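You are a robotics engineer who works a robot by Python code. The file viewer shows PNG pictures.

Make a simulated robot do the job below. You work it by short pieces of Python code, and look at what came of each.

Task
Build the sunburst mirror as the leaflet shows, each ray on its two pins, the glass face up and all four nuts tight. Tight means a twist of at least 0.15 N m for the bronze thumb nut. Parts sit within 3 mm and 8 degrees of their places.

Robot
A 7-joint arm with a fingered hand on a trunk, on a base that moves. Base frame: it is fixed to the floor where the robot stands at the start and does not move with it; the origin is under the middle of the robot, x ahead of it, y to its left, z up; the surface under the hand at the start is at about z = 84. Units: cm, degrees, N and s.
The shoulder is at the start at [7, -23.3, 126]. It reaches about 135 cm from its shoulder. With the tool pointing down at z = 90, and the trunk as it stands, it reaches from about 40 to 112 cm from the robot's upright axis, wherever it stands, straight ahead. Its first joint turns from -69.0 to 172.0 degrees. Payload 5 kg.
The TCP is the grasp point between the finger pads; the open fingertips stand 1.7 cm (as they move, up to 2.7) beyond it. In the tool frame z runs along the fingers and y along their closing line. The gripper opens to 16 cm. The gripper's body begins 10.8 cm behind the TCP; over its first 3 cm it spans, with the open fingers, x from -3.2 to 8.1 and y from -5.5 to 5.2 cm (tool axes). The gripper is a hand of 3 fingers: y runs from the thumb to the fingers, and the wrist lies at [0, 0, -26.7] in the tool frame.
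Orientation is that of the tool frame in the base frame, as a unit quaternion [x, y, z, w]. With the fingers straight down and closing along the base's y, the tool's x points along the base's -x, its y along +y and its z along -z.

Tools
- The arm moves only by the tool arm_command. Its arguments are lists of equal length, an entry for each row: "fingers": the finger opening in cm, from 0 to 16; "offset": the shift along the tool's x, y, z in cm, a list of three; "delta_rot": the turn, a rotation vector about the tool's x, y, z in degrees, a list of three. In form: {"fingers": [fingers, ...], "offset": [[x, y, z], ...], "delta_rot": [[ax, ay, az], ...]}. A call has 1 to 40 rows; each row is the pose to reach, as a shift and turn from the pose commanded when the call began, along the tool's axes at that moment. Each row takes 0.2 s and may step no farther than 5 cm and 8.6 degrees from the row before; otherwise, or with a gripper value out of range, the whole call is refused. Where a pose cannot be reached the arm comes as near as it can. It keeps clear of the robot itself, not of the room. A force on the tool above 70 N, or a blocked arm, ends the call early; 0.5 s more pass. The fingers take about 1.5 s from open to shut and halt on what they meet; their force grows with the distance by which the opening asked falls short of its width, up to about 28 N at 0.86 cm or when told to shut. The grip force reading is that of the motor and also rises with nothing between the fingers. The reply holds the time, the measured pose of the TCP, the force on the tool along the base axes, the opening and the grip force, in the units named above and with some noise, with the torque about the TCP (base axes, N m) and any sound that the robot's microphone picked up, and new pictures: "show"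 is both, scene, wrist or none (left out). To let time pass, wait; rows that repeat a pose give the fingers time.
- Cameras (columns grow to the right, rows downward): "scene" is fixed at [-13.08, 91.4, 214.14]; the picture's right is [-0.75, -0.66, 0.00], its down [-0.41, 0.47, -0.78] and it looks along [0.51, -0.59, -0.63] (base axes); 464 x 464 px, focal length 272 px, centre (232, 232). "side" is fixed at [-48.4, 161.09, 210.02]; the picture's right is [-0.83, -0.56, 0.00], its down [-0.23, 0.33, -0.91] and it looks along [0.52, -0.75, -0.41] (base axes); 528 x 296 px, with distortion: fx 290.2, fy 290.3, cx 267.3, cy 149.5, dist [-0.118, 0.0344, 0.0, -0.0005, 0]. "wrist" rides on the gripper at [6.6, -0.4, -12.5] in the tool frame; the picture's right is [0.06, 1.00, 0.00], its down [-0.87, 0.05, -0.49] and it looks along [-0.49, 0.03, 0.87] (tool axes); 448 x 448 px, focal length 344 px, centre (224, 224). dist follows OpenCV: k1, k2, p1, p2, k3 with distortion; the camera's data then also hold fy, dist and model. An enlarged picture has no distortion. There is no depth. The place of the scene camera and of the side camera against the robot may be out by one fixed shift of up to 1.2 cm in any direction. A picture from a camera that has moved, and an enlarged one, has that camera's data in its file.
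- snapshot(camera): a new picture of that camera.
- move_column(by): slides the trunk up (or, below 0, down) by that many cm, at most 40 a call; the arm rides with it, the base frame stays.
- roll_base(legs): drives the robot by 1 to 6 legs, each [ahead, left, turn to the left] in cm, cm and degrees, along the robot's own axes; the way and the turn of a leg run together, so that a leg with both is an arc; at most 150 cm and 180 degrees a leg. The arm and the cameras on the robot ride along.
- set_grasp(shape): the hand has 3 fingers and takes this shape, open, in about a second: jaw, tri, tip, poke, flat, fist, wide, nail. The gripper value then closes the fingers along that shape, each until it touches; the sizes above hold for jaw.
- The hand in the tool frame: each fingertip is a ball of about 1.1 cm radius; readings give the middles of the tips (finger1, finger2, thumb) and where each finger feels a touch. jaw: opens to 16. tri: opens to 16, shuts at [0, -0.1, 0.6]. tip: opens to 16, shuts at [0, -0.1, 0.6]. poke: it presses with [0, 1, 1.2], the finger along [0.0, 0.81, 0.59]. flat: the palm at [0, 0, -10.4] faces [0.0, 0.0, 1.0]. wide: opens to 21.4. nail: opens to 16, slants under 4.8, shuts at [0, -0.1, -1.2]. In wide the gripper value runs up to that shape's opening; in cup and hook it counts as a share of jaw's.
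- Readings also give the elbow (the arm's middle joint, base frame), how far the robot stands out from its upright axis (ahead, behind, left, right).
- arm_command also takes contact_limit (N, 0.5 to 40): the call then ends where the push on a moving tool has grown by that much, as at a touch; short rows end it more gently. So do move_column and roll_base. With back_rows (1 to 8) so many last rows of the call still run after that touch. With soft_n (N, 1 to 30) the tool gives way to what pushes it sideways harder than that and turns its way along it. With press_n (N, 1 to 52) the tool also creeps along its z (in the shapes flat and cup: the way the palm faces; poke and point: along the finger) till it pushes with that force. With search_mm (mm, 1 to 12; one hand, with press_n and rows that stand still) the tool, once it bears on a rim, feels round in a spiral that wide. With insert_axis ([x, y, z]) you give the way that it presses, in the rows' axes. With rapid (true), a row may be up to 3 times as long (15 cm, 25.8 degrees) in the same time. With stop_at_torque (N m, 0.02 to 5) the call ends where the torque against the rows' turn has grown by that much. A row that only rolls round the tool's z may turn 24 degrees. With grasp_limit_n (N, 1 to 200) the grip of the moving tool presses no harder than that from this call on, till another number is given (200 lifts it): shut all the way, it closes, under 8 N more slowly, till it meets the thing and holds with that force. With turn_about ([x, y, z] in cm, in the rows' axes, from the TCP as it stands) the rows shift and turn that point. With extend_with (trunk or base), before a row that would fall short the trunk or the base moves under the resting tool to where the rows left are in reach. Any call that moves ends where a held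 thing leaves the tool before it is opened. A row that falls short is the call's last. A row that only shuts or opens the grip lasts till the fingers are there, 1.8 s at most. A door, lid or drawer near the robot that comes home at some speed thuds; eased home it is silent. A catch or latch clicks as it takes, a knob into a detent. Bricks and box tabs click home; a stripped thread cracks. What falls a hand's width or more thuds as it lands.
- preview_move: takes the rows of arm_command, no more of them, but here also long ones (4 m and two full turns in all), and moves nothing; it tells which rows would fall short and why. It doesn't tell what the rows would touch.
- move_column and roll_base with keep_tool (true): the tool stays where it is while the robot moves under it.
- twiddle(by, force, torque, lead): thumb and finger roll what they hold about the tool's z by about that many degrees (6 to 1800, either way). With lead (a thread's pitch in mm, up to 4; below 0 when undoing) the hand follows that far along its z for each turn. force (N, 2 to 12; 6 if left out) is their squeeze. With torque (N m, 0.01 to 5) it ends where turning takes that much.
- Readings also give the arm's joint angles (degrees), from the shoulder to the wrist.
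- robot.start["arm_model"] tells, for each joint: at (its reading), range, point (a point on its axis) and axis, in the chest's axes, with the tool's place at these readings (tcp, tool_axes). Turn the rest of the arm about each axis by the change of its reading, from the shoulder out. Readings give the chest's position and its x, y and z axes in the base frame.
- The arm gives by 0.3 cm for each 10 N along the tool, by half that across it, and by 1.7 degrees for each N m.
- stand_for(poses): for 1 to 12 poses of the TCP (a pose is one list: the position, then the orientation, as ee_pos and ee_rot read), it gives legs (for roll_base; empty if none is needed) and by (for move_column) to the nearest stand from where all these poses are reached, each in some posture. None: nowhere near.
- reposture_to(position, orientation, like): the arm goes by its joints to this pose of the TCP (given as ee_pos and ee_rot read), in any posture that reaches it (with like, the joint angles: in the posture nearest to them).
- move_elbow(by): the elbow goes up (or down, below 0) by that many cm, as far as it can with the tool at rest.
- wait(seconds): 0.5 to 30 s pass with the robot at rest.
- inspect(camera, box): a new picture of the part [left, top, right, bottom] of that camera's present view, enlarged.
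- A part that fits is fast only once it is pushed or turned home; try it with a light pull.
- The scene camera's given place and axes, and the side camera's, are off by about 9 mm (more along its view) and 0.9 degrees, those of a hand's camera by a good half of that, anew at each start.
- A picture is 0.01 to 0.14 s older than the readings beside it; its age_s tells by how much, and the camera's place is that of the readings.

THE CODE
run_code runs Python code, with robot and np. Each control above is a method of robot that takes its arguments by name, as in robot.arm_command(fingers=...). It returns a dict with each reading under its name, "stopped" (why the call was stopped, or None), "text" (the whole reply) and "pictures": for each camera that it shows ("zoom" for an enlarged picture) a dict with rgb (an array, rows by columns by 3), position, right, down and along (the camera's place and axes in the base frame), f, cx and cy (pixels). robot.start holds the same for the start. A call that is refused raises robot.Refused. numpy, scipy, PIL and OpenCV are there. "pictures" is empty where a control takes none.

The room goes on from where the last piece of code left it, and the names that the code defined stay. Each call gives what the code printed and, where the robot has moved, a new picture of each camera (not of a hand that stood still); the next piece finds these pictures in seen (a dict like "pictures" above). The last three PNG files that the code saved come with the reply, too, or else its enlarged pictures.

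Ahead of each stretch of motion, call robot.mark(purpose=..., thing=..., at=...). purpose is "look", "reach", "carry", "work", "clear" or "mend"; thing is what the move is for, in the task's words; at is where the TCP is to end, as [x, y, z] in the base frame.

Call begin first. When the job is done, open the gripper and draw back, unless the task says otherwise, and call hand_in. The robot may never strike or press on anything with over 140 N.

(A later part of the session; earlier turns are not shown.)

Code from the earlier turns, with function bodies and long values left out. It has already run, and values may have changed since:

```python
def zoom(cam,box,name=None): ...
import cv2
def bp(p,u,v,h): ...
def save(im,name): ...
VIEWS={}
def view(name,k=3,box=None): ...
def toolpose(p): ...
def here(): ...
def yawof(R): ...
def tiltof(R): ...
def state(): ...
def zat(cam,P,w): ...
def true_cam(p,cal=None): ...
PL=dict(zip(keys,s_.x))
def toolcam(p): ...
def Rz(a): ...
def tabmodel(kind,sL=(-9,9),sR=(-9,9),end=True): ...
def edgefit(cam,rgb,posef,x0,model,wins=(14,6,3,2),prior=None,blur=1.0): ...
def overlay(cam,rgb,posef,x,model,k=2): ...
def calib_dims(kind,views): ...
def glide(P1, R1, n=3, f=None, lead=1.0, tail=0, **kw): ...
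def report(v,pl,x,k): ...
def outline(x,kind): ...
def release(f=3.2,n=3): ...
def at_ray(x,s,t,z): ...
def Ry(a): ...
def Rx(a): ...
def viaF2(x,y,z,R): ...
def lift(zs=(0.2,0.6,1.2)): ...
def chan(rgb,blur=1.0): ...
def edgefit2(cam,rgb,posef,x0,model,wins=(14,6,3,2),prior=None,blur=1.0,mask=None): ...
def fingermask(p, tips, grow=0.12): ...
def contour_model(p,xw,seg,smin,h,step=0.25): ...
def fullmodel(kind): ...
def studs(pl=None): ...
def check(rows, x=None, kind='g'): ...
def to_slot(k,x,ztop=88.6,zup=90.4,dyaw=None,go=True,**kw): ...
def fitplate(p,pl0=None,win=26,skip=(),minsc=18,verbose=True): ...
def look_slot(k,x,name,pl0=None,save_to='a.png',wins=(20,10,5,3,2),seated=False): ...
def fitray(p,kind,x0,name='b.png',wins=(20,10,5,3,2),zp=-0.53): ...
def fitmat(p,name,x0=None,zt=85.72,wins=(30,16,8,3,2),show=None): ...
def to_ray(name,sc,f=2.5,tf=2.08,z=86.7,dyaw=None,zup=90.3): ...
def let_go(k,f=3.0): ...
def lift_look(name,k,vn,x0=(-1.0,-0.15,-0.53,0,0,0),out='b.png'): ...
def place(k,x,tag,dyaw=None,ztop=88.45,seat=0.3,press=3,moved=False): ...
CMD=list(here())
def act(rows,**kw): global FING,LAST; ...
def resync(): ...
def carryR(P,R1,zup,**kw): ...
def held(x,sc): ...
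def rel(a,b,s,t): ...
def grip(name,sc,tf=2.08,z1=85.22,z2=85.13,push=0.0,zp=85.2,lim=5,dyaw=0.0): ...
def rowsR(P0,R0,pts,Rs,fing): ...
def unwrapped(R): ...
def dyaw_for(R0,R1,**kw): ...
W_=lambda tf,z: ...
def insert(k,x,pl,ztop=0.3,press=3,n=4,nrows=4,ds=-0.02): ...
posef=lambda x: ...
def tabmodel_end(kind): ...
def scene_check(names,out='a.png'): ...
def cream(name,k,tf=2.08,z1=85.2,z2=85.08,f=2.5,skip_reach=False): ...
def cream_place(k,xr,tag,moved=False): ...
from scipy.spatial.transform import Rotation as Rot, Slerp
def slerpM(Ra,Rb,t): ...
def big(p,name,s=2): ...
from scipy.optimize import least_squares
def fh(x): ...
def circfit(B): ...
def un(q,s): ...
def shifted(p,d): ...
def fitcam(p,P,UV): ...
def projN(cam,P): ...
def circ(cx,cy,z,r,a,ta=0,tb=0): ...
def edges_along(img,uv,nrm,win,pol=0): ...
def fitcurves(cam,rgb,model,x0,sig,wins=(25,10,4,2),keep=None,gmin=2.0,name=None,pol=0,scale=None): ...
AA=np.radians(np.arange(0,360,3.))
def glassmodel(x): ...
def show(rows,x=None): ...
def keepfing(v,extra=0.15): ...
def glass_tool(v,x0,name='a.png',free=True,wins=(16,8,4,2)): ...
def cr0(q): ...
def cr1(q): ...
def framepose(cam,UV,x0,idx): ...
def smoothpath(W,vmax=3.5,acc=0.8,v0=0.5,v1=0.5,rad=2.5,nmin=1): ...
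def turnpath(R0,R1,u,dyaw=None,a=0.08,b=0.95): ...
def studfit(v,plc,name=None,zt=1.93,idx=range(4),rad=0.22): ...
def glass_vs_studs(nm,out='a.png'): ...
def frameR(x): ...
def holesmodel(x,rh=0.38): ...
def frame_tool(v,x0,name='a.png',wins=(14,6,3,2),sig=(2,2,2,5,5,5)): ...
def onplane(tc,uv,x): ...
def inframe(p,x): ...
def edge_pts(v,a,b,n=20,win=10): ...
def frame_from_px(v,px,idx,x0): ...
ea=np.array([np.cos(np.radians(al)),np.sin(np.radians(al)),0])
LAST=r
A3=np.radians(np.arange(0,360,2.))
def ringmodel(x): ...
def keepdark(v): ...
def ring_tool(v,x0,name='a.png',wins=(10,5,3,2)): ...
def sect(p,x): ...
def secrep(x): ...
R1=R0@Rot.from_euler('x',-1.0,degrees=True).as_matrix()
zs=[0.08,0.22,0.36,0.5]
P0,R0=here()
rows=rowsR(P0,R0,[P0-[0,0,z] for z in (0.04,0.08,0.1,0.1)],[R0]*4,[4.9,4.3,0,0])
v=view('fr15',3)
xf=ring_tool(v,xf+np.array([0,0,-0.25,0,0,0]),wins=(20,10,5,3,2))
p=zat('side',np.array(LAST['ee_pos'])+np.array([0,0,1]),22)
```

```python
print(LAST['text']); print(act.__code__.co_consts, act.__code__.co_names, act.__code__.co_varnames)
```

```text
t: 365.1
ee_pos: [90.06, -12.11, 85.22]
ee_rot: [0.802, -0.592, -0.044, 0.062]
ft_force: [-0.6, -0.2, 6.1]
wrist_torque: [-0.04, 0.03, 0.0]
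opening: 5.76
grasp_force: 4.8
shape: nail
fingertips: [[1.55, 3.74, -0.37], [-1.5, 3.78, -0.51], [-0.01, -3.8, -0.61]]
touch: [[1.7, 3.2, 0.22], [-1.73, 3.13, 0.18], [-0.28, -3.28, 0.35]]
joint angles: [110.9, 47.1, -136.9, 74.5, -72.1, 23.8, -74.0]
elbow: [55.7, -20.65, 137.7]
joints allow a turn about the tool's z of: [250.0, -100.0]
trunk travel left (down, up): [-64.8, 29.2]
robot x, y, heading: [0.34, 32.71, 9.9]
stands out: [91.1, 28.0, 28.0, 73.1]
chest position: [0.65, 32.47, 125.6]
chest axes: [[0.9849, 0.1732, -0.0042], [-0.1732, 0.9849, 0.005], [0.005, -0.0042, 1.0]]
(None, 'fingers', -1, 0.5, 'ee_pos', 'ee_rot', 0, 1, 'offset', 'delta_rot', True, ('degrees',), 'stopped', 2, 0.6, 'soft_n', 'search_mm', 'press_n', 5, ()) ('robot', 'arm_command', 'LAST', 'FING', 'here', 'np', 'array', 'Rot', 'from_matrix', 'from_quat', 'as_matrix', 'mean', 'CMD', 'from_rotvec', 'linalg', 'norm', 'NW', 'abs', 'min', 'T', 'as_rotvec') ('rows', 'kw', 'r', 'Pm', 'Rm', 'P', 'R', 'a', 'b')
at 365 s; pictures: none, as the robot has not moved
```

```python
P0,R0=here(); print(P0,CMD[0])
up_=R0.T@np.array([0,0,1.0])
r=act(dict(fingers=[0.0]*4,offset=[list(up_*z) for z in (0.12,0.24,0.33,0.33)],delta_rot=[[0,0,0]]*4)); state()
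v=view('fr16',3); xf=ring_tool(v,xf,wins=(20,10,5,3,2)); secrep(xf)
```

```text
[ 90.164 -12.225  85.359] [ 90.09  -12.084  85.16 ]
t 366.4 stop None P [ 90.13 -12.05  85.49] yaw 107.20 tilt [-8.15 -2.79] F [-0.5, -0.7, -0.7] T [-0.05, 0.05, -0.03] open 5.63 gf 8.4 q [111.1, 47.1, -136.9, 74.6, -72.3, 23.7, -74.0]
   tips [[1.52, 3.7, -0.46], [-1.46, 3.76, -0.59], [-0.01, -3.8, -0.61]] {'touch': [[1.97, 3.34, 0.61], [-2.1, 3.27, 0.67], [-0.03, -2.81, -0.48]]}
fit [-0.027  7.274  0.898 56.446  0.877  8.78 ] n 224 med 0.31 inl 211
  (radius, height over frame bottom) tips [[4.04, 1.68], [3.97, 1.77], [11.17, 0.66]] touch [[4.41, 0.58], [4.5, 0.44], [10.18, 0.68]]
at 366 s; pictures: scene, wrist, side, a.png
```

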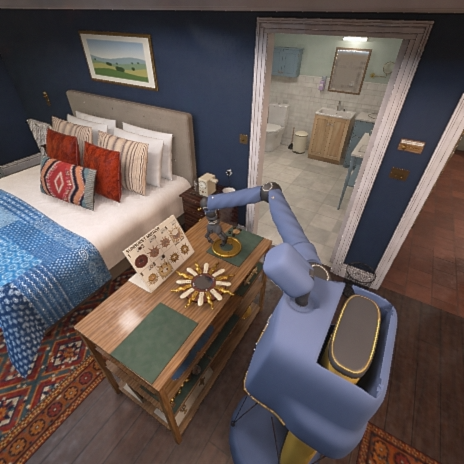

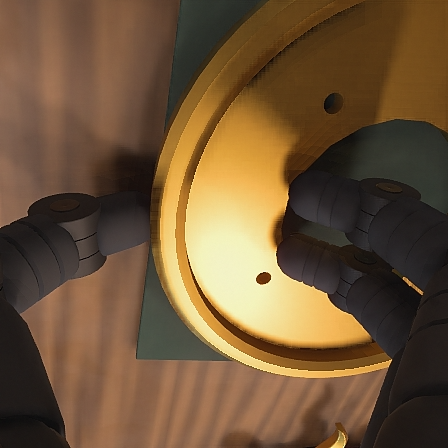

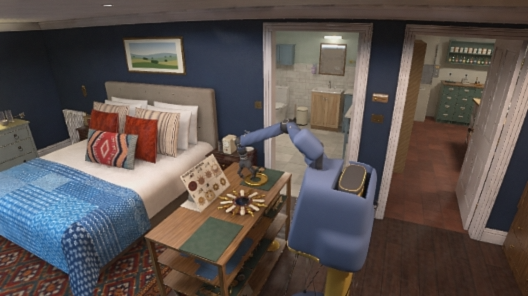

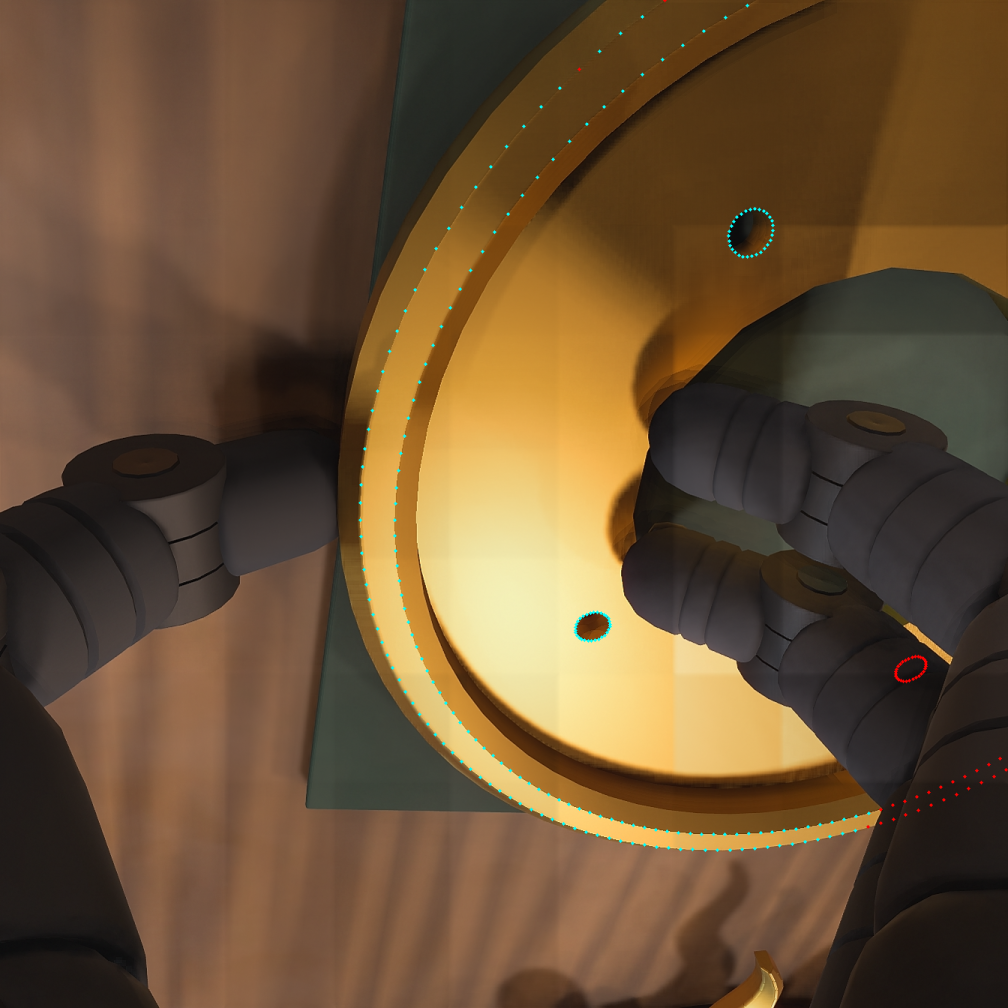

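```python
r=robot.wait(seconds=1.0); LAST=r; state()
v=view('fr17',3); xf=ring_tool(v,xf,wins=(10,5,3,2),name=None); secrep(xf)
save(cv2.resize(v['rgb'],(672,672),interpolation=cv2.INTER_AREA),'a.png')
```

```text
t 367.4 stop None P [ 90.19 -12.21  85.49] yaw 107.28 tilt [-8.35 -2.81] F [-1.2, -0.5, -0.3] T [-0.09, 0.16, -0.01] open 5.49 gf 16.6 q [111.1, 47.0, -137.0, 74.4, -72.4, 23.9, -74.1]
   tips [[1.5, 3.64, -0.58], [-1.46, 3.76, -0.59], [0.03, -3.67, -0.77]] {'mean force': [-0.54, 0.17, -0.21], 'touch': [[2.08, 3.25, 0.46], [-2.14, 3.16, 0.5], [0.02, -2.9, -0.63]]}
fit [-0.024  7.229  0.851 56.415  0.921  9.497] n 222 med 0.29 inl 210
  (radius, height over frame bottom) tips [[4.07, 1.7], [3.94, 1.69], [11.02, 0.66]] touch [[4.51, 0.62], [4.59, 0.5], [10.23, 0.65]]
at 367 s; pictures: scene, wrist, side, a.png
```

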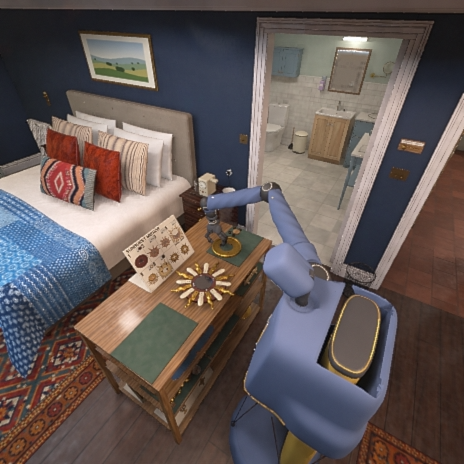

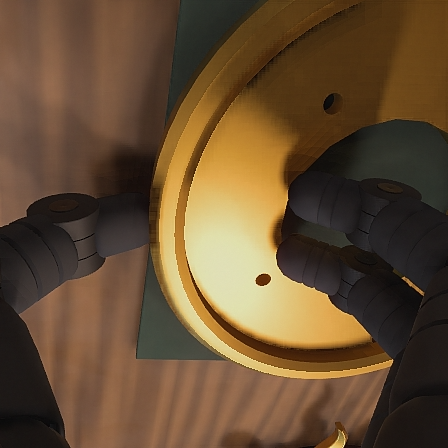

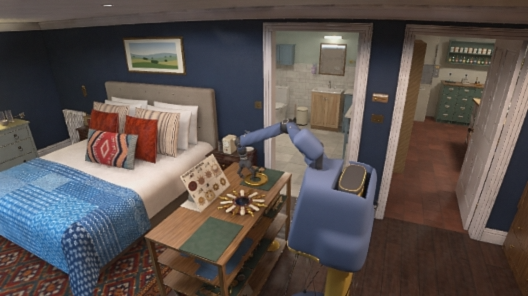

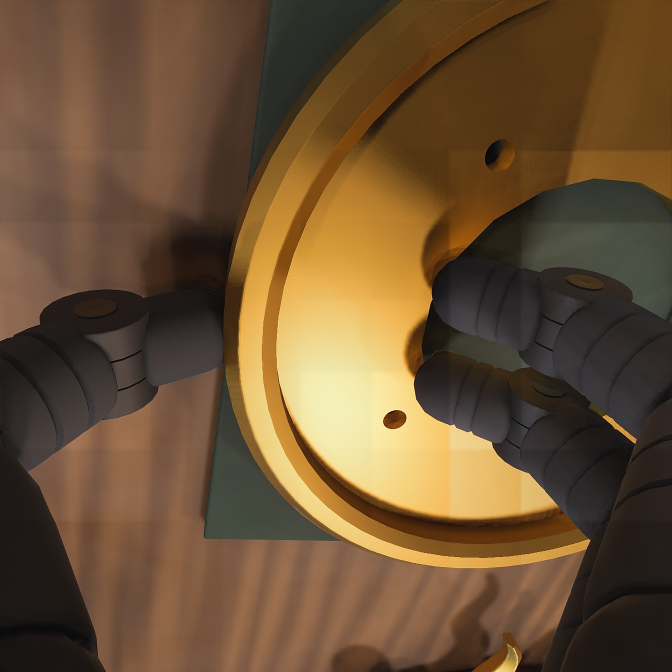

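```python
robot.mark(purpose='carry',thing='gold frame',at=[77.2,23.3,87.9])
P0,R0=here()
R1=R0@Rot.from_euler('x',-1.6,degrees=True).as_matrix()
zs=[0.0,0.05,0.15,0.3,0.55,0.9]
rows=rowsR(P0,R0,[P0+[0,0,z] for z in zs],[slerpM(R0,R1,t) for t in (0,0.2,0.5,0.8,1,1)],[0.0]*6)
r=act(rows); state()
v=view('fr18',3); xf=ring_tool(v,xf+np.array([0,0,0,0,0,0.5]),wins=(25,12,5,3,2)); secrep(xf)
Pv,Rv=toolpose(v); print('frame centre',Pv+Rv@xf[:3],'normal',Rv@frameR(xf)[:,2])
p=zat('side',np.array(LAST['ee_pos'])+np.array([-5,-2,1]),26); big(p,'b.png',2)
```

```text
t 369.0 stop None P [ 90.13 -11.98  86.34] yaw 107.27 tilt [-9.69 -3.05] F [-0.6, 0.1, -0.8] T [0.04, -0.12, 0.02] open 5.48 gf 28.4 q [111.3, 46.1, -137.2, 73.4, -74.0, 25.2, -75.0]
   tips [[1.5, 3.64, -0.58], [-1.46, 3.76, -0.59], [-0.04, -3.57, -0.84]] {'touch': [[2.05, 3.28, 0.51], [-2.17, 3.27, 0.49], [0.06, -2.68, -0.77]]}
fit [-0.025  7.244  1.049 56.403  1.004 11.983] n 225 med 0.32 inl 208
  (radius, height over frame bottom) tips [[4.15, 1.73], [4.02, 1.71], [10.97, 0.46]] touch [[4.5, 0.6], [4.54, 0.54], [10.09, 0.58]]
frame centre [ 83.135 -14.131  86.59 ] normal [ 0.025  0.025 -0.999]
at 369 s; pictures: scene, wrist, side, a.png, b.png
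```

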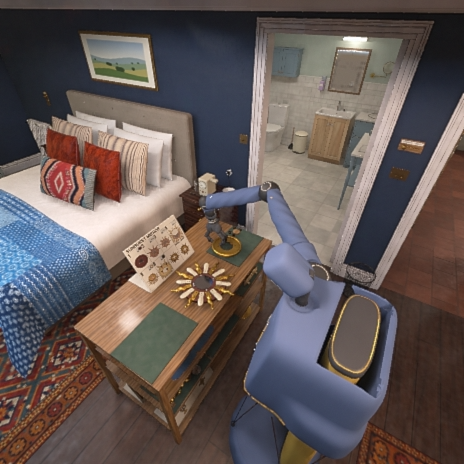

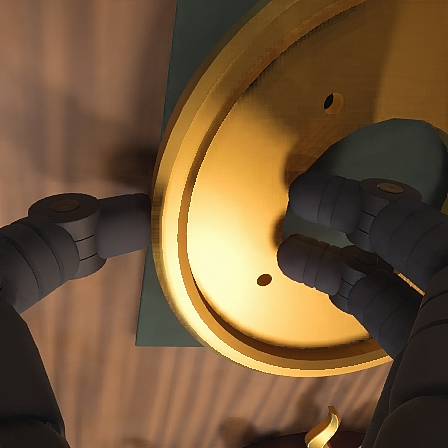

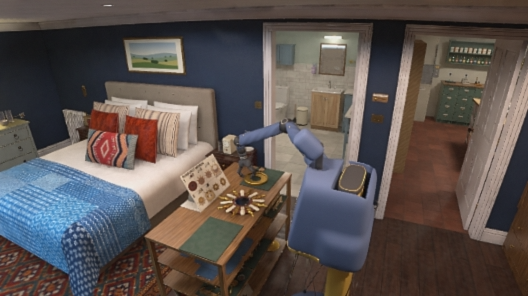

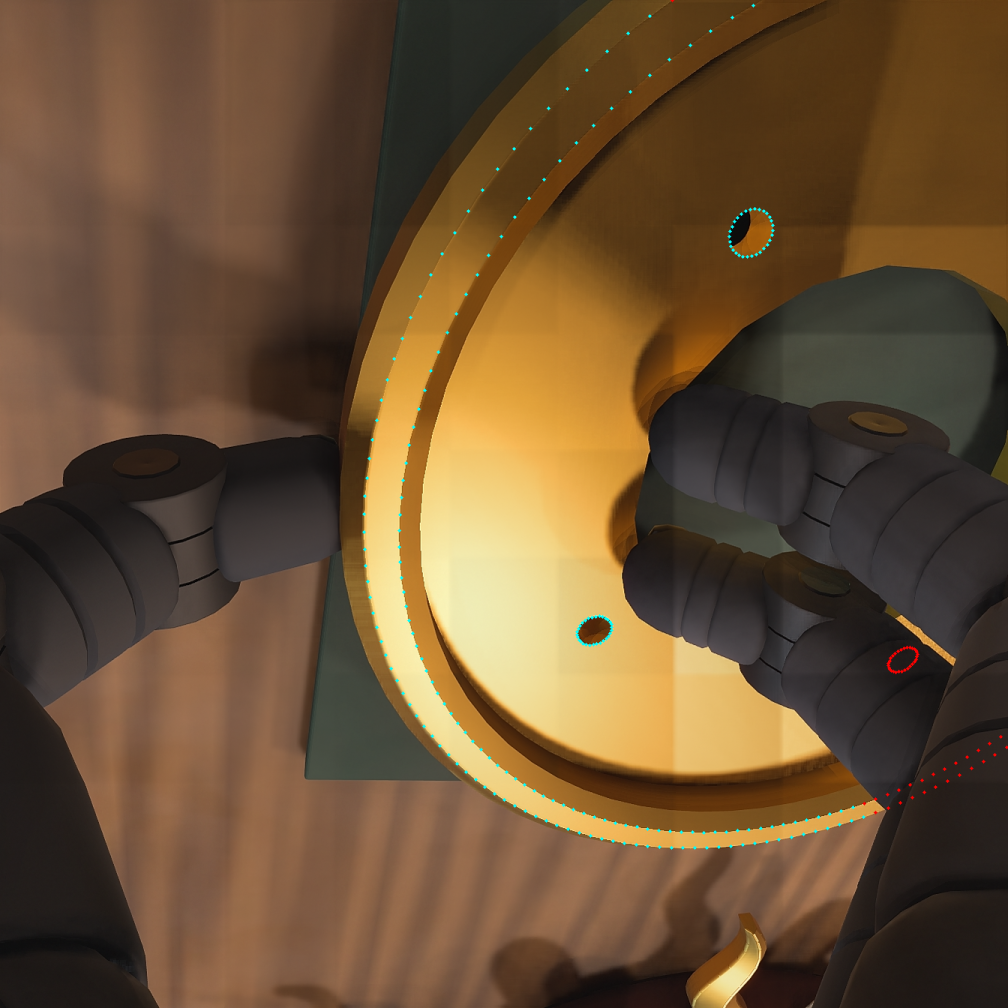

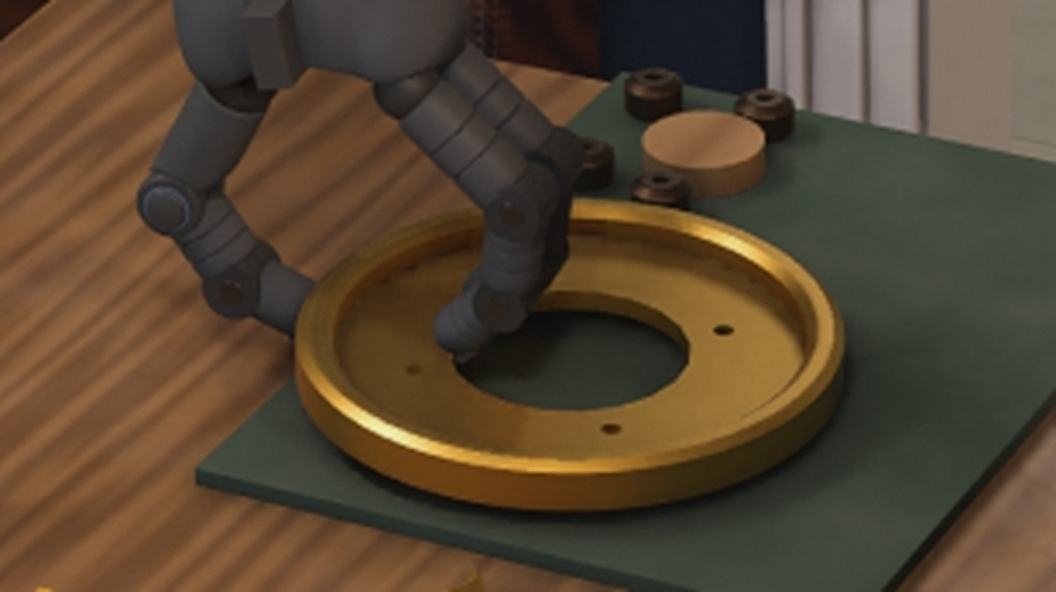

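```python
r=robot.wait(seconds=1.0); LAST=r; state()
v=view('fr19',3); xf=ring_tool(v,xf,wins=(10,5,3,2),name=None); secrep(xf)
Pv,Rv=toolpose(v); print('frame centre',Pv+Rv@xf[:3],'normal',Rv@frameR(xf)[:,2])
save(cv2.resize(v['rgb'],(672,672),interpolation=cv2.INTER_AREA),'a.png')
```

```text
t 370.0 stop None P [ 90.15 -12.09  86.39] yaw 107.26 tilt [-9.6 -3. ] F [0.6, 0.2, -2.0] T [0.02, -0.15, -0.02] open 5.48 gf 28.5 q [111.4, 46.1, -137.2, 73.3, -74.0, 25.3, -75.1]
   tips [[1.5, 3.64, -0.58], [-1.46, 3.76, -0.59], [-0.04, -3.57, -0.84]] {'mean force': [0.32, 0.09, -1.67], 'touch': [[2.14, 3.24, 0.47], [-2.07, 3.28, 0.52], [0.04, -2.71, -0.72]]}
fit [-0.024  7.244  1.05  56.401  1.006 11.994] n 222 med 0.32 inl 206
  (radius, height over frame bottom) tips [[4.15, 1.73], [4.02, 1.71], [10.97, 0.46]] touch [[4.58, 0.63], [4.48, 0.52], [10.1, 0.52]]
frame centre [ 83.154 -14.24   86.633] normal [ 0.026  0.026 -0.999]
at 370 s; pictures: scene, wrist, side, a.png
```

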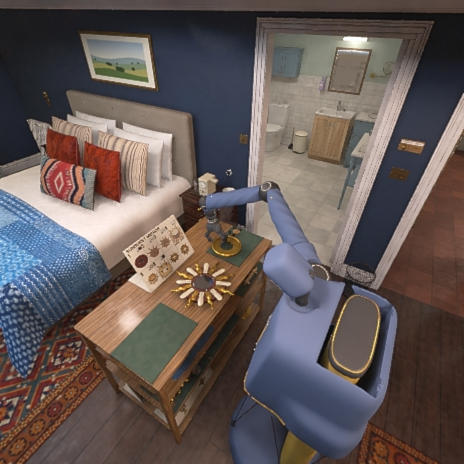

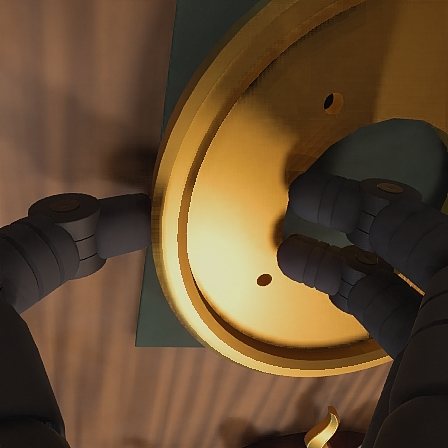

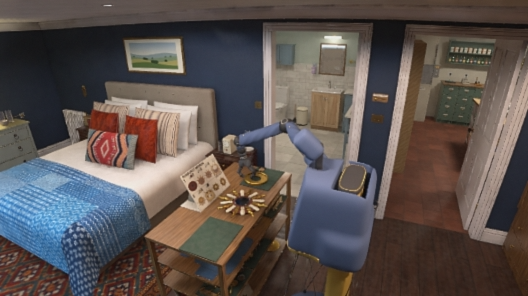

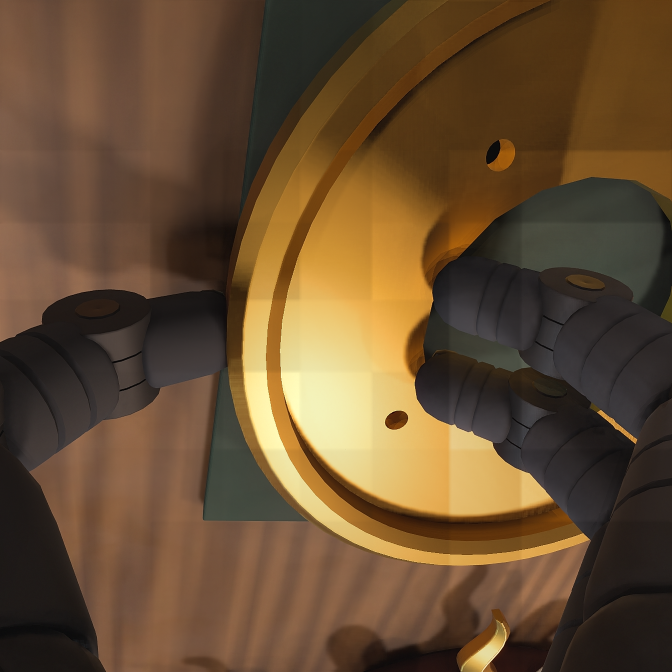

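```python
def unbias(x):
    y=np.array(x,float).copy(); y[4]-=0.72; y[5]-=0.1; return y
FLIP=np.diag([1.,-1,-1])
def tool_for_frame(x,C,ang):
    # tool pose that puts the frame's floor-top centre at C, level, with its model x axis (a hole) at world angle ang
    Rw=Rot.from_euler('z',ang,degrees=True).as_matrix()@FLIP
    R=Rw@frameR(unbias(x)).T
    return np.array(C)-R@x[:3],R
hx=Rv@frameR(xf)[:,0]; a0=np.degrees(np.arctan2(hx[1],hx[0])); print('hole dir now',a0)
ang=a0+((61.95-a0+45)%90-45); print('goal',ang)
P1,R1=tool_for_frame(xf,[PL['cx'],PL['cy'],90.2],ang); print(P1,yawof(R1),tiltof(R1))
P0,R0=here()
pts,u=smoothpath([P0,P0+[0,0,2.6],np.array([81.0,1.5,P1[2]+0.1]),P1],vmax=3.6,acc=0.7,v0=0.5,v1=0.5,rad=1.5)
Rs=turnpath(R0,R1,u,a=0.0,b=0.9)
# level early
rows=rowsR(P0,R0,list(pts),Rs,[0.0]*len(pts))
rim=np.stack([10.35*np.cos(AA),10.35*np.sin(AA),0.86+0*AA],1)@frameR(xf).T+xf[:3]
for P,R in zip(pts,Rs):
    W=rim@R.T+P; C=P+R@xf[:3]; print(P.round(2),round(yawof(R),1),'centre',C.round(1),'lowest',W[:,2].min().round(2),'thumb PIP',(P+R@np.array([0,-9.5,-5.5])).round(1))
print(robot.preview_move(**rows)['text'])
```

```text
hole dir now -129.22100627377296
goal -118.05000000000001
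[77.299 23.379 89.734] 118.38063536962646 [-10.257  -5.857]
[ 90.15 -12.09  86.89] 107.4 centre [ 83.2 -14.3  87.1] lowest 85.9 thumb PIP [100.   -9.   90.6]
[ 90.07 -11.98  88.06] 107.8 centre [ 83.1 -14.2  88.3] lowest 87.08 thumb PIP [99.9 -8.8 91.8]
[ 89.19 -10.67  88.99] 108.4 centre [ 82.2 -13.   89.3] lowest 88.04 thumb PIP [99.  -7.4 92.7]
[87.75 -8.53 89.21] 109.1 centre [ 80.8 -10.9  89.5] lowest 88.3 thumb PIP [97.5 -5.1 92.9]
[85.92 -5.81 89.38] 110.2 centre [79.  -8.3 89.7] lowest 88.52 thumb PIP [95.6 -2.2 93. ]
[83.92 -2.84 89.57] 111.2 centre [77.1 -5.5 89.9] lowest 88.75 thumb PIP [93.6  0.9 93.2]
[81.96  0.15 89.74] 112.3 centre [75.2 -2.6 90.1] lowest 88.98 thumb PIP [91.5  4.1 93.3]
[80.67  3.46 89.83] 113.4 centre [74.   0.6 90.2] lowest 89.11 thumb PIP [90.2  7.6 93.4]
[80.07  6.99 89.81] 114.5 centre [73.4  4.  90.2] lowest 89.14 thumb PIP [89.5 11.3 93.3]
[79.47 10.52 89.79] 115.6 centre [72.9  7.4 90.2] lowest 89.17 thumb PIP [88.8 15.  93.3]
[78.88 14.06 89.78] 116.7 centre [72.3 10.8 90.2] lowest 89.2 thumb PIP [88.2 18.8 93.2]
[78.33 17.3  89.76] 117.7 centre [71.8 13.9 90.2] lowest 89.22 thumb PIP [87.5 22.2 93.2]
[77.9  19.85 89.75] 118.4 centre [71.5 16.4 90.2] lowest 89.23 thumb PIP [87.1 24.8 93.2]
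[77.58 21.71 89.74] 118.4 centre [71.1 18.3 90.2] lowest 89.22 thumb PIP [86.7 26.7 93.2]
[77.38 22.89 89.74] 118.4 centre [70.9 19.4 90.2] lowest 89.21 thumb PIP [86.6 27.9 93.2]
[77.3  23.38 89.73] 118.4 centre [70.9 19.9 90.2] lowest 89.21 thumb PIP [86.5 28.4 93.2]
every row is in reach
fingertips at the last pose, as now bent (base frame): [[74.8, 20.4, 91.0], [73.3, 23.1, 90.9], [80.4, 25.2, 89.7]]
at 370 s; pictures: scene, wrist, side
```

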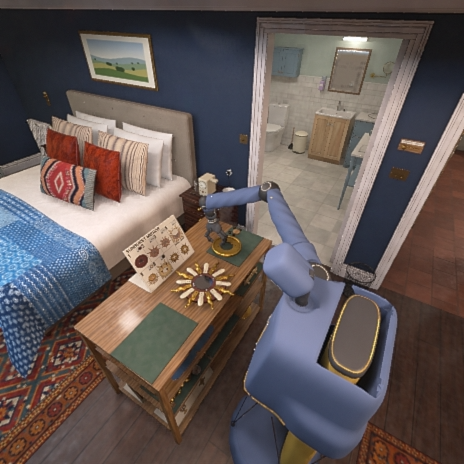

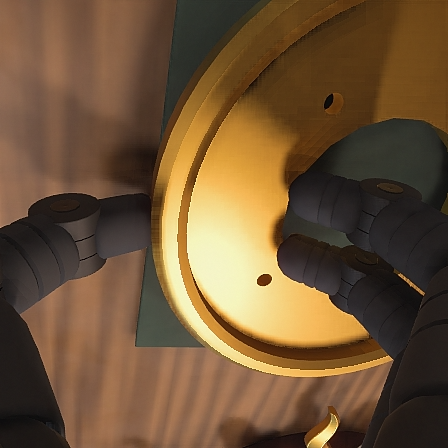

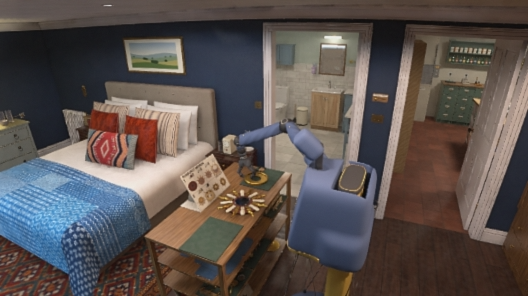

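```python
pts,u=smoothpath([P0,P0+[0,0,2.9],np.array([81.0,1.5,P1[2]+0.75]),P1+[0,0,0.15]],vmax=3.6,acc=0.7,v0=0.5,v1=0.5,rad=1.5)
Rs=turnpath(R0,R1,u,a=0.0,b=0.9)
rows=rowsR(P0,R0,list(pts),Rs,[0.0]*len(pts))
r=act(rows); state()
v=view('fr20',3); xf=ring_tool(v,xf,wins=(12,5,3,2)); secrep(xf)
Pv,Rv=toolpose(v); print('frame centre',Pv+Rv@xf[:3],'normal',Rv@frameR(unbias(xf))[:,2])
p=zat('side',np.array([73,20,89]),26); big(p,'b.png',2)
p=zat('scene',np.array([73,20,89]),26); big(p,'c.png',2.2)
```

```text
t 373.9 stop None P [77.31 23.28 89.8 ] yaw 118.43 tilt [-10.48  -6.01] F [0.2, -0.4, -1.0] T [0.07, -0.06, 0.01] open 5.47 gf 28.0 q [111.8, 31.0, -124.6, 99.0, -73.9, 23.0, -45.9]
   tips [[1.5, 3.64, -0.58], [-1.46, 3.59, -0.74], [-0.04, -3.57, -0.84]] {'touch': [[2.14, 3.3, 0.48], [-2.1, 3.26, 0.51], [0.01, -2.83, -0.75]]}
fit [-0.017  7.193  0.995 56.345  1.22  11.318] n 225 med 0.35 inl 197
  (radius, height over frame bottom) tips [[4.08, 1.74], [4.14, 1.82], [10.91, 0.55]] touch [[4.48, 0.65], [4.46, 0.52], [10.17, 0.6]]
frame centre [70.931 19.848 90.348] normal [-0.016 -0.005 -1.   ]
at 374 s; pictures: scene, wrist, side, a.png, b.png, c.png
```

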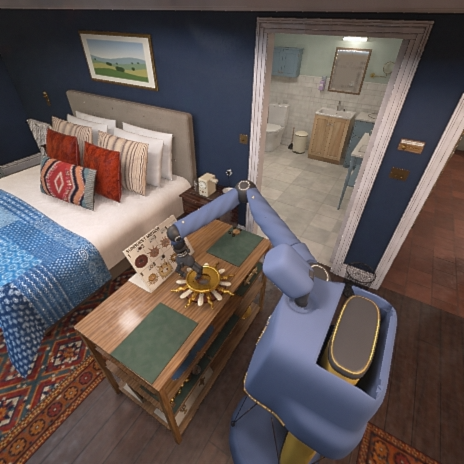

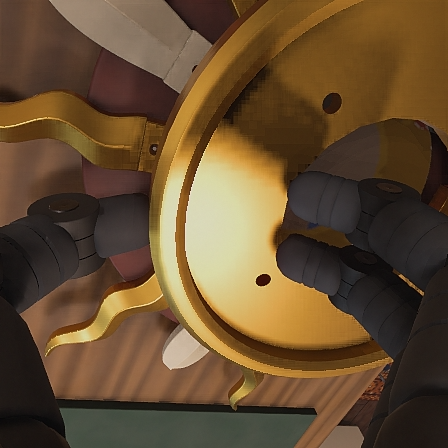

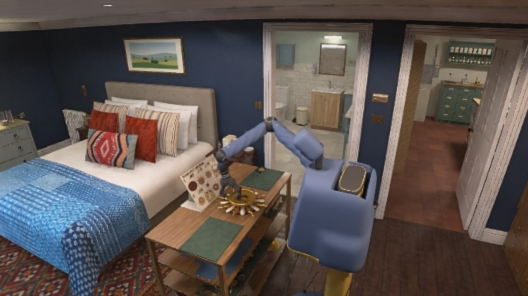

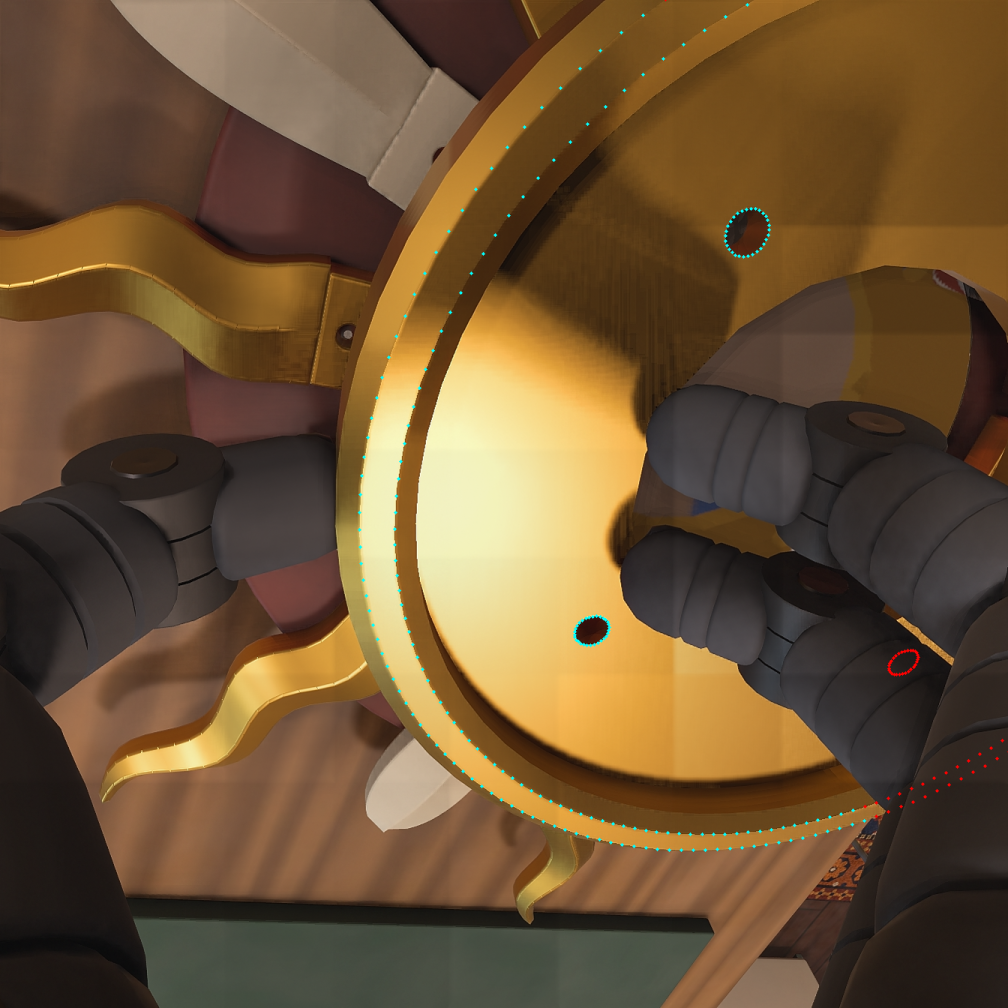

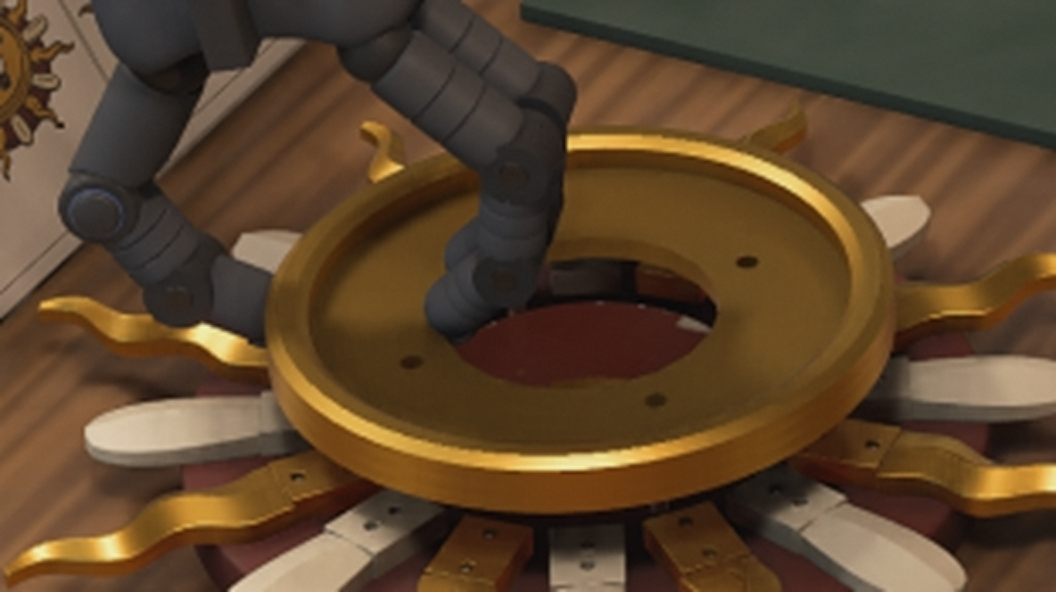

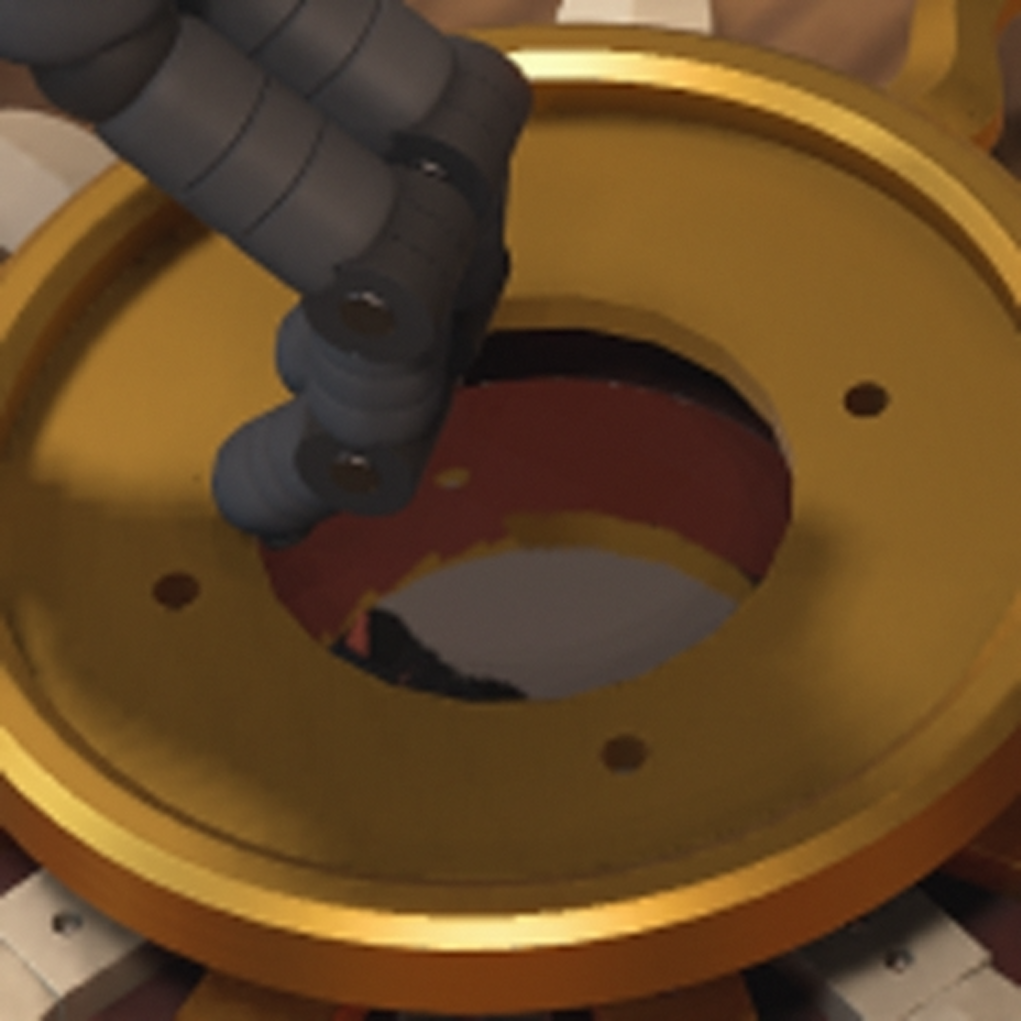

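```python
# plate edge radius from an earlier pin-fitted view
for nm in ('gl10','c8r'):
    vv=VIEWS[nm]; plv,_=fitplate(vv,None); cv_=true_cam(vv); s=1344/1008
    if nm=='gl10': px=[(400,781),(540,786),(700,750),(228,722)]
    else: px=[(380,631),(590,641)]
    for q in px:
        e=edge_pts(vv,np.array(q)*s+[-4,0],np.array(q)*s+[4,0],n=3,win=14)[1]
        print(nm,e.round(1),round(float(np.hypot(*(bp(cv_,e[0],e[1],plv['z']-0.82)[:2]-[plv['cx'],plv['cy']]))),3))
cam=true_cam(v); im=v['rgb'].copy()
def dots(im,cam,P,col,r=1):
    for q in projN(cam,P):
        if abs(q[0])<4000 and abs(q[1])<4000: cv2.circle(im,(int(round(q[0])),int(round(q[1]))),r,col,-1)
def drawplate(v,pl):
    cam=true_cam(v); im=v['rgb'].copy()
    dots(im,cam,circ(pl['cx'],pl['cy'],pl['z']-0.82,13.5,A3),(0,255,0),2)
    dots(im,cam,circ(pl['cx']+0.04,pl['cy']-0.01,pl['z']+0.03,5.57,A3),(0,255,255),2)
    for k,rr in ((0,pl['rgo']),(15,pl['rco'])):
        a=np.radians(pl['ph']+22.5*k); dots(im,cam,circ(pl['cx']+rr*np.cos(a),pl['cy']+rr*np.sin(a),pl['z'],0.1,AA[::10]),(0,255,0))
    for S in np.array(studs(pl)):
        dots(im,cam,circ(*S,pl['z']+1.91,0.2,AA[::6]),(255,0,255))
        for z in (0,0.5,1.0): dots(im,cam,circ(*S,pl['z']+z,0.3,AA[::6]),(255,128,0))
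    return im
im=drawplate(v,PL)
save(cv2.resize(im[60:620,200:620],None,fx=2,fy=2,interpolation=cv2.INTER_CUBIC),'a.png')
save(cv2.resize((255*(im[230:660,900:1344]/255.)**0.7).astype(np.uint8),None,fx=2.4,fy=2.4,interpolation=cv2.INTER_CUBIC),'b.png')
z=zoom('wrist',[305,78,359,132]); save(cv2.resize((255*(z['rgb']/255.)**0.55).astype(np.uint8),None,fx=1.6,fy=1.6,interpolation=cv2.INTER_CUBIC),'c.png')
```

```text
plate [70.809 19.97  16.861 86.948] n 19 / 19 rms 1.46
gl10 [ 533.3 1040.8] 13.34
gl10 [ 720.  1048.5] 13.344
gl10 [ 933.3 1001.7] 13.324
gl10 [304.  968.2] 13.348
plate [70.82  19.932 16.989 86.85 ] n 7 / 7 rms 0.65
c8r [506.7 833.7] 13.628
c8r [786.7 858.7] 13.799
at 374 s; pictures: a.png, b.png, c.png
```

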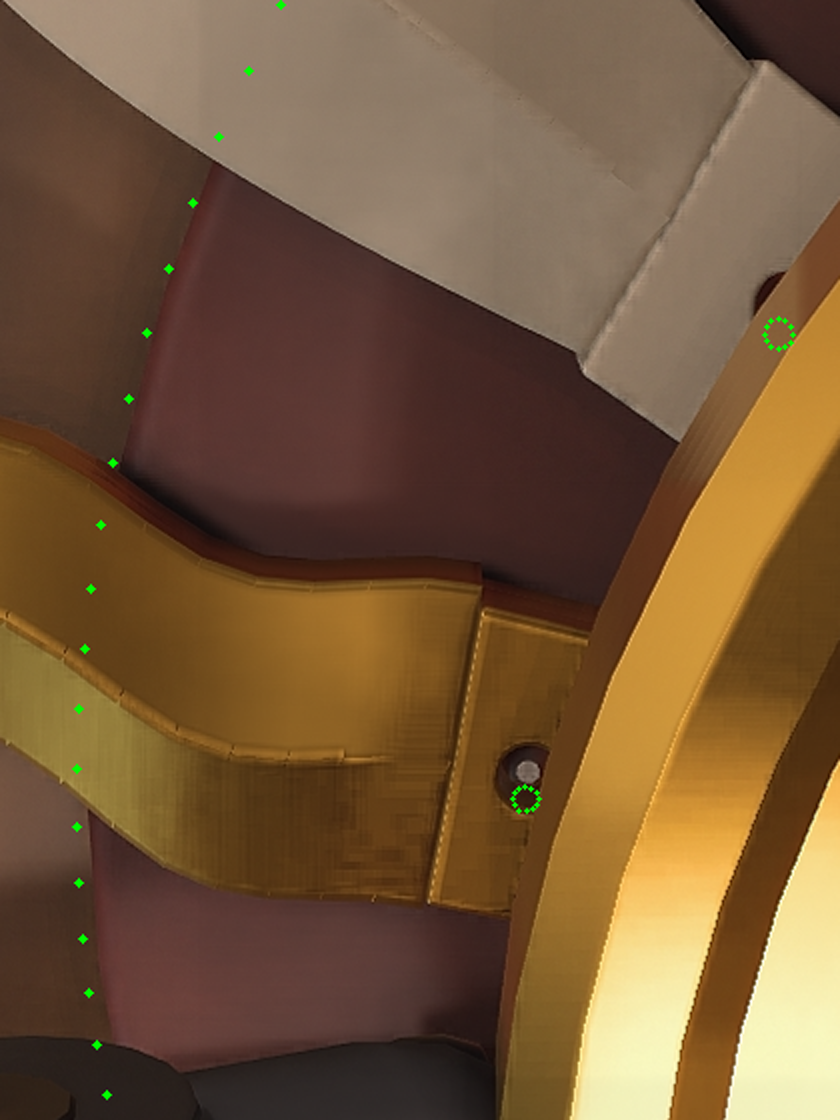

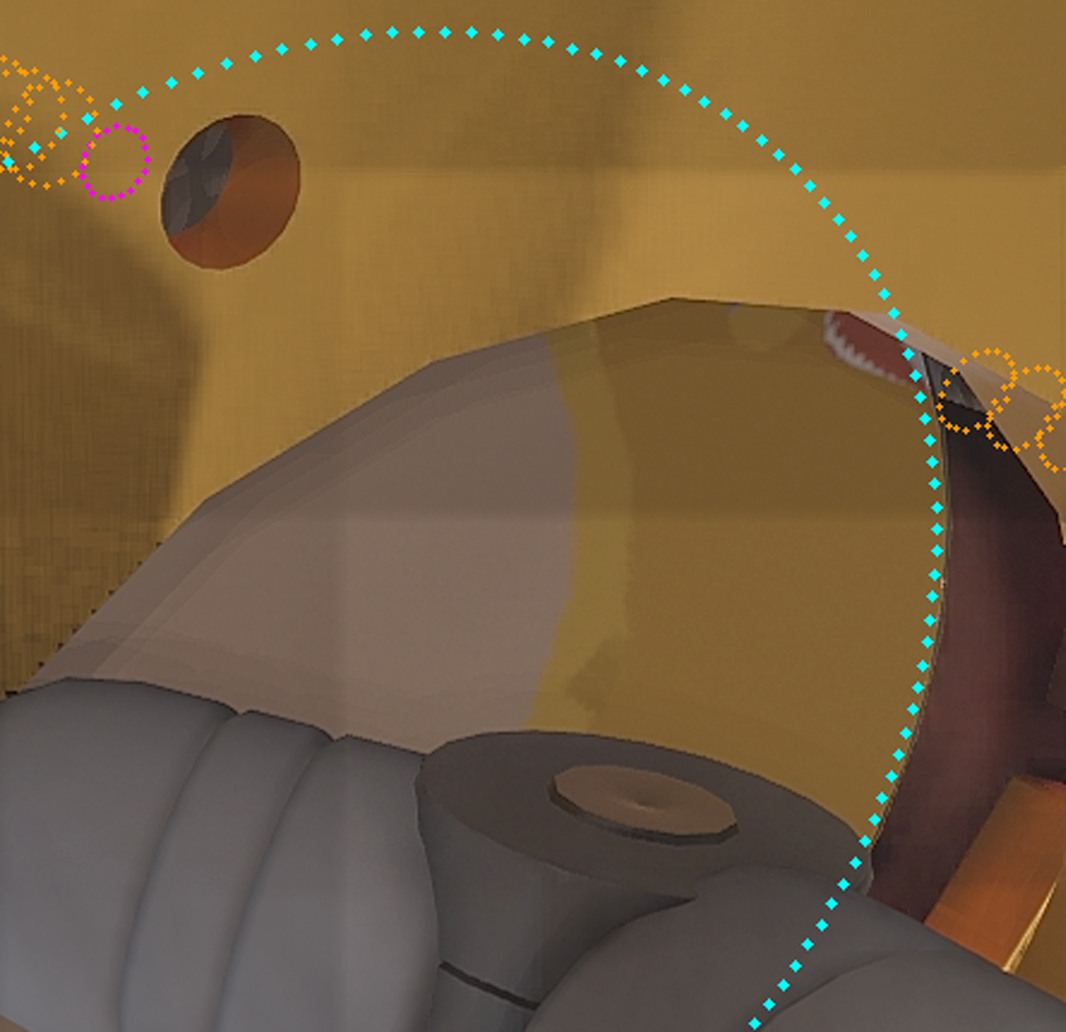

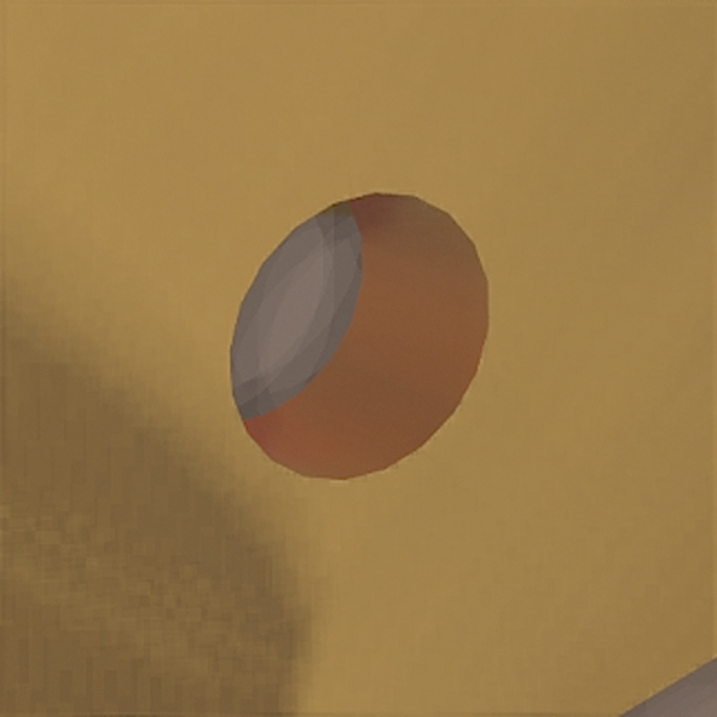

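```python
def pinpos(pl,i):
    k,j=divmod(i,2); rr=[[pl['rgi'],pl['rgo']],[pl['rci'],pl['rco']]][k%2][j]; a=np.radians(pl['ph']+22.5*k)
    return np.array([pl['cx']+rr*np.cos(a),pl['cy']+rr*np.sin(a),pl['z']])
def cam2(v,ta,tb,world=True):
    tc=toolcam(v); Rc=Rot.from_rotvec(np.radians([tb,-ta,0])).as_matrix().T; q=dict(tc)
    for k in ('right','down','along'): q[k]=Rc@np.array(tc[k])
    if world:
        P,R=toolpose(v)
        for k in ('right','down','along'): q[k]=R@q[k]
        q['position']=P+R@np.array(tc['position'])
    return q
for nm in ('gl7','gl8','gl9','gl10'):
    vv=VIEWS[nm]; plv,obs=fitplate(vv,None,verbose=False)
    def f(x):
        pl=dict(plv,cx=x[0],cy=x[1],ph=x[2],z=x[3]); cm=cam2(vv,x[4],x[5])
        return np.concatenate([projN(cm,pinpos(pl,i)[None])[0]-o for i,o in obs.items()])
    rr=least_squares(f,[plv['cx'],plv['cy'],plv['ph'],plv['z'],0,0],loss='soft_l1'); print(nm,rr.x.round(3),'rms',np.sqrt((rr.fun**2).mean()).round(2))
```

```text
gl7 [70.672 19.951 16.941 86.797  0.369 -0.088] rms 0.2
gl8 [70.69  19.935 16.869 86.784  0.403  0.066] rms 0.2
gl9 [70.459 19.925 16.875 86.785  0.297 -0.03 ] rms 0.43
gl10 [70.696 19.931 16.857 86.884  0.399 -0.023] rms 0.3
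at 374 s; pictures: none, as the robot has not moved
```

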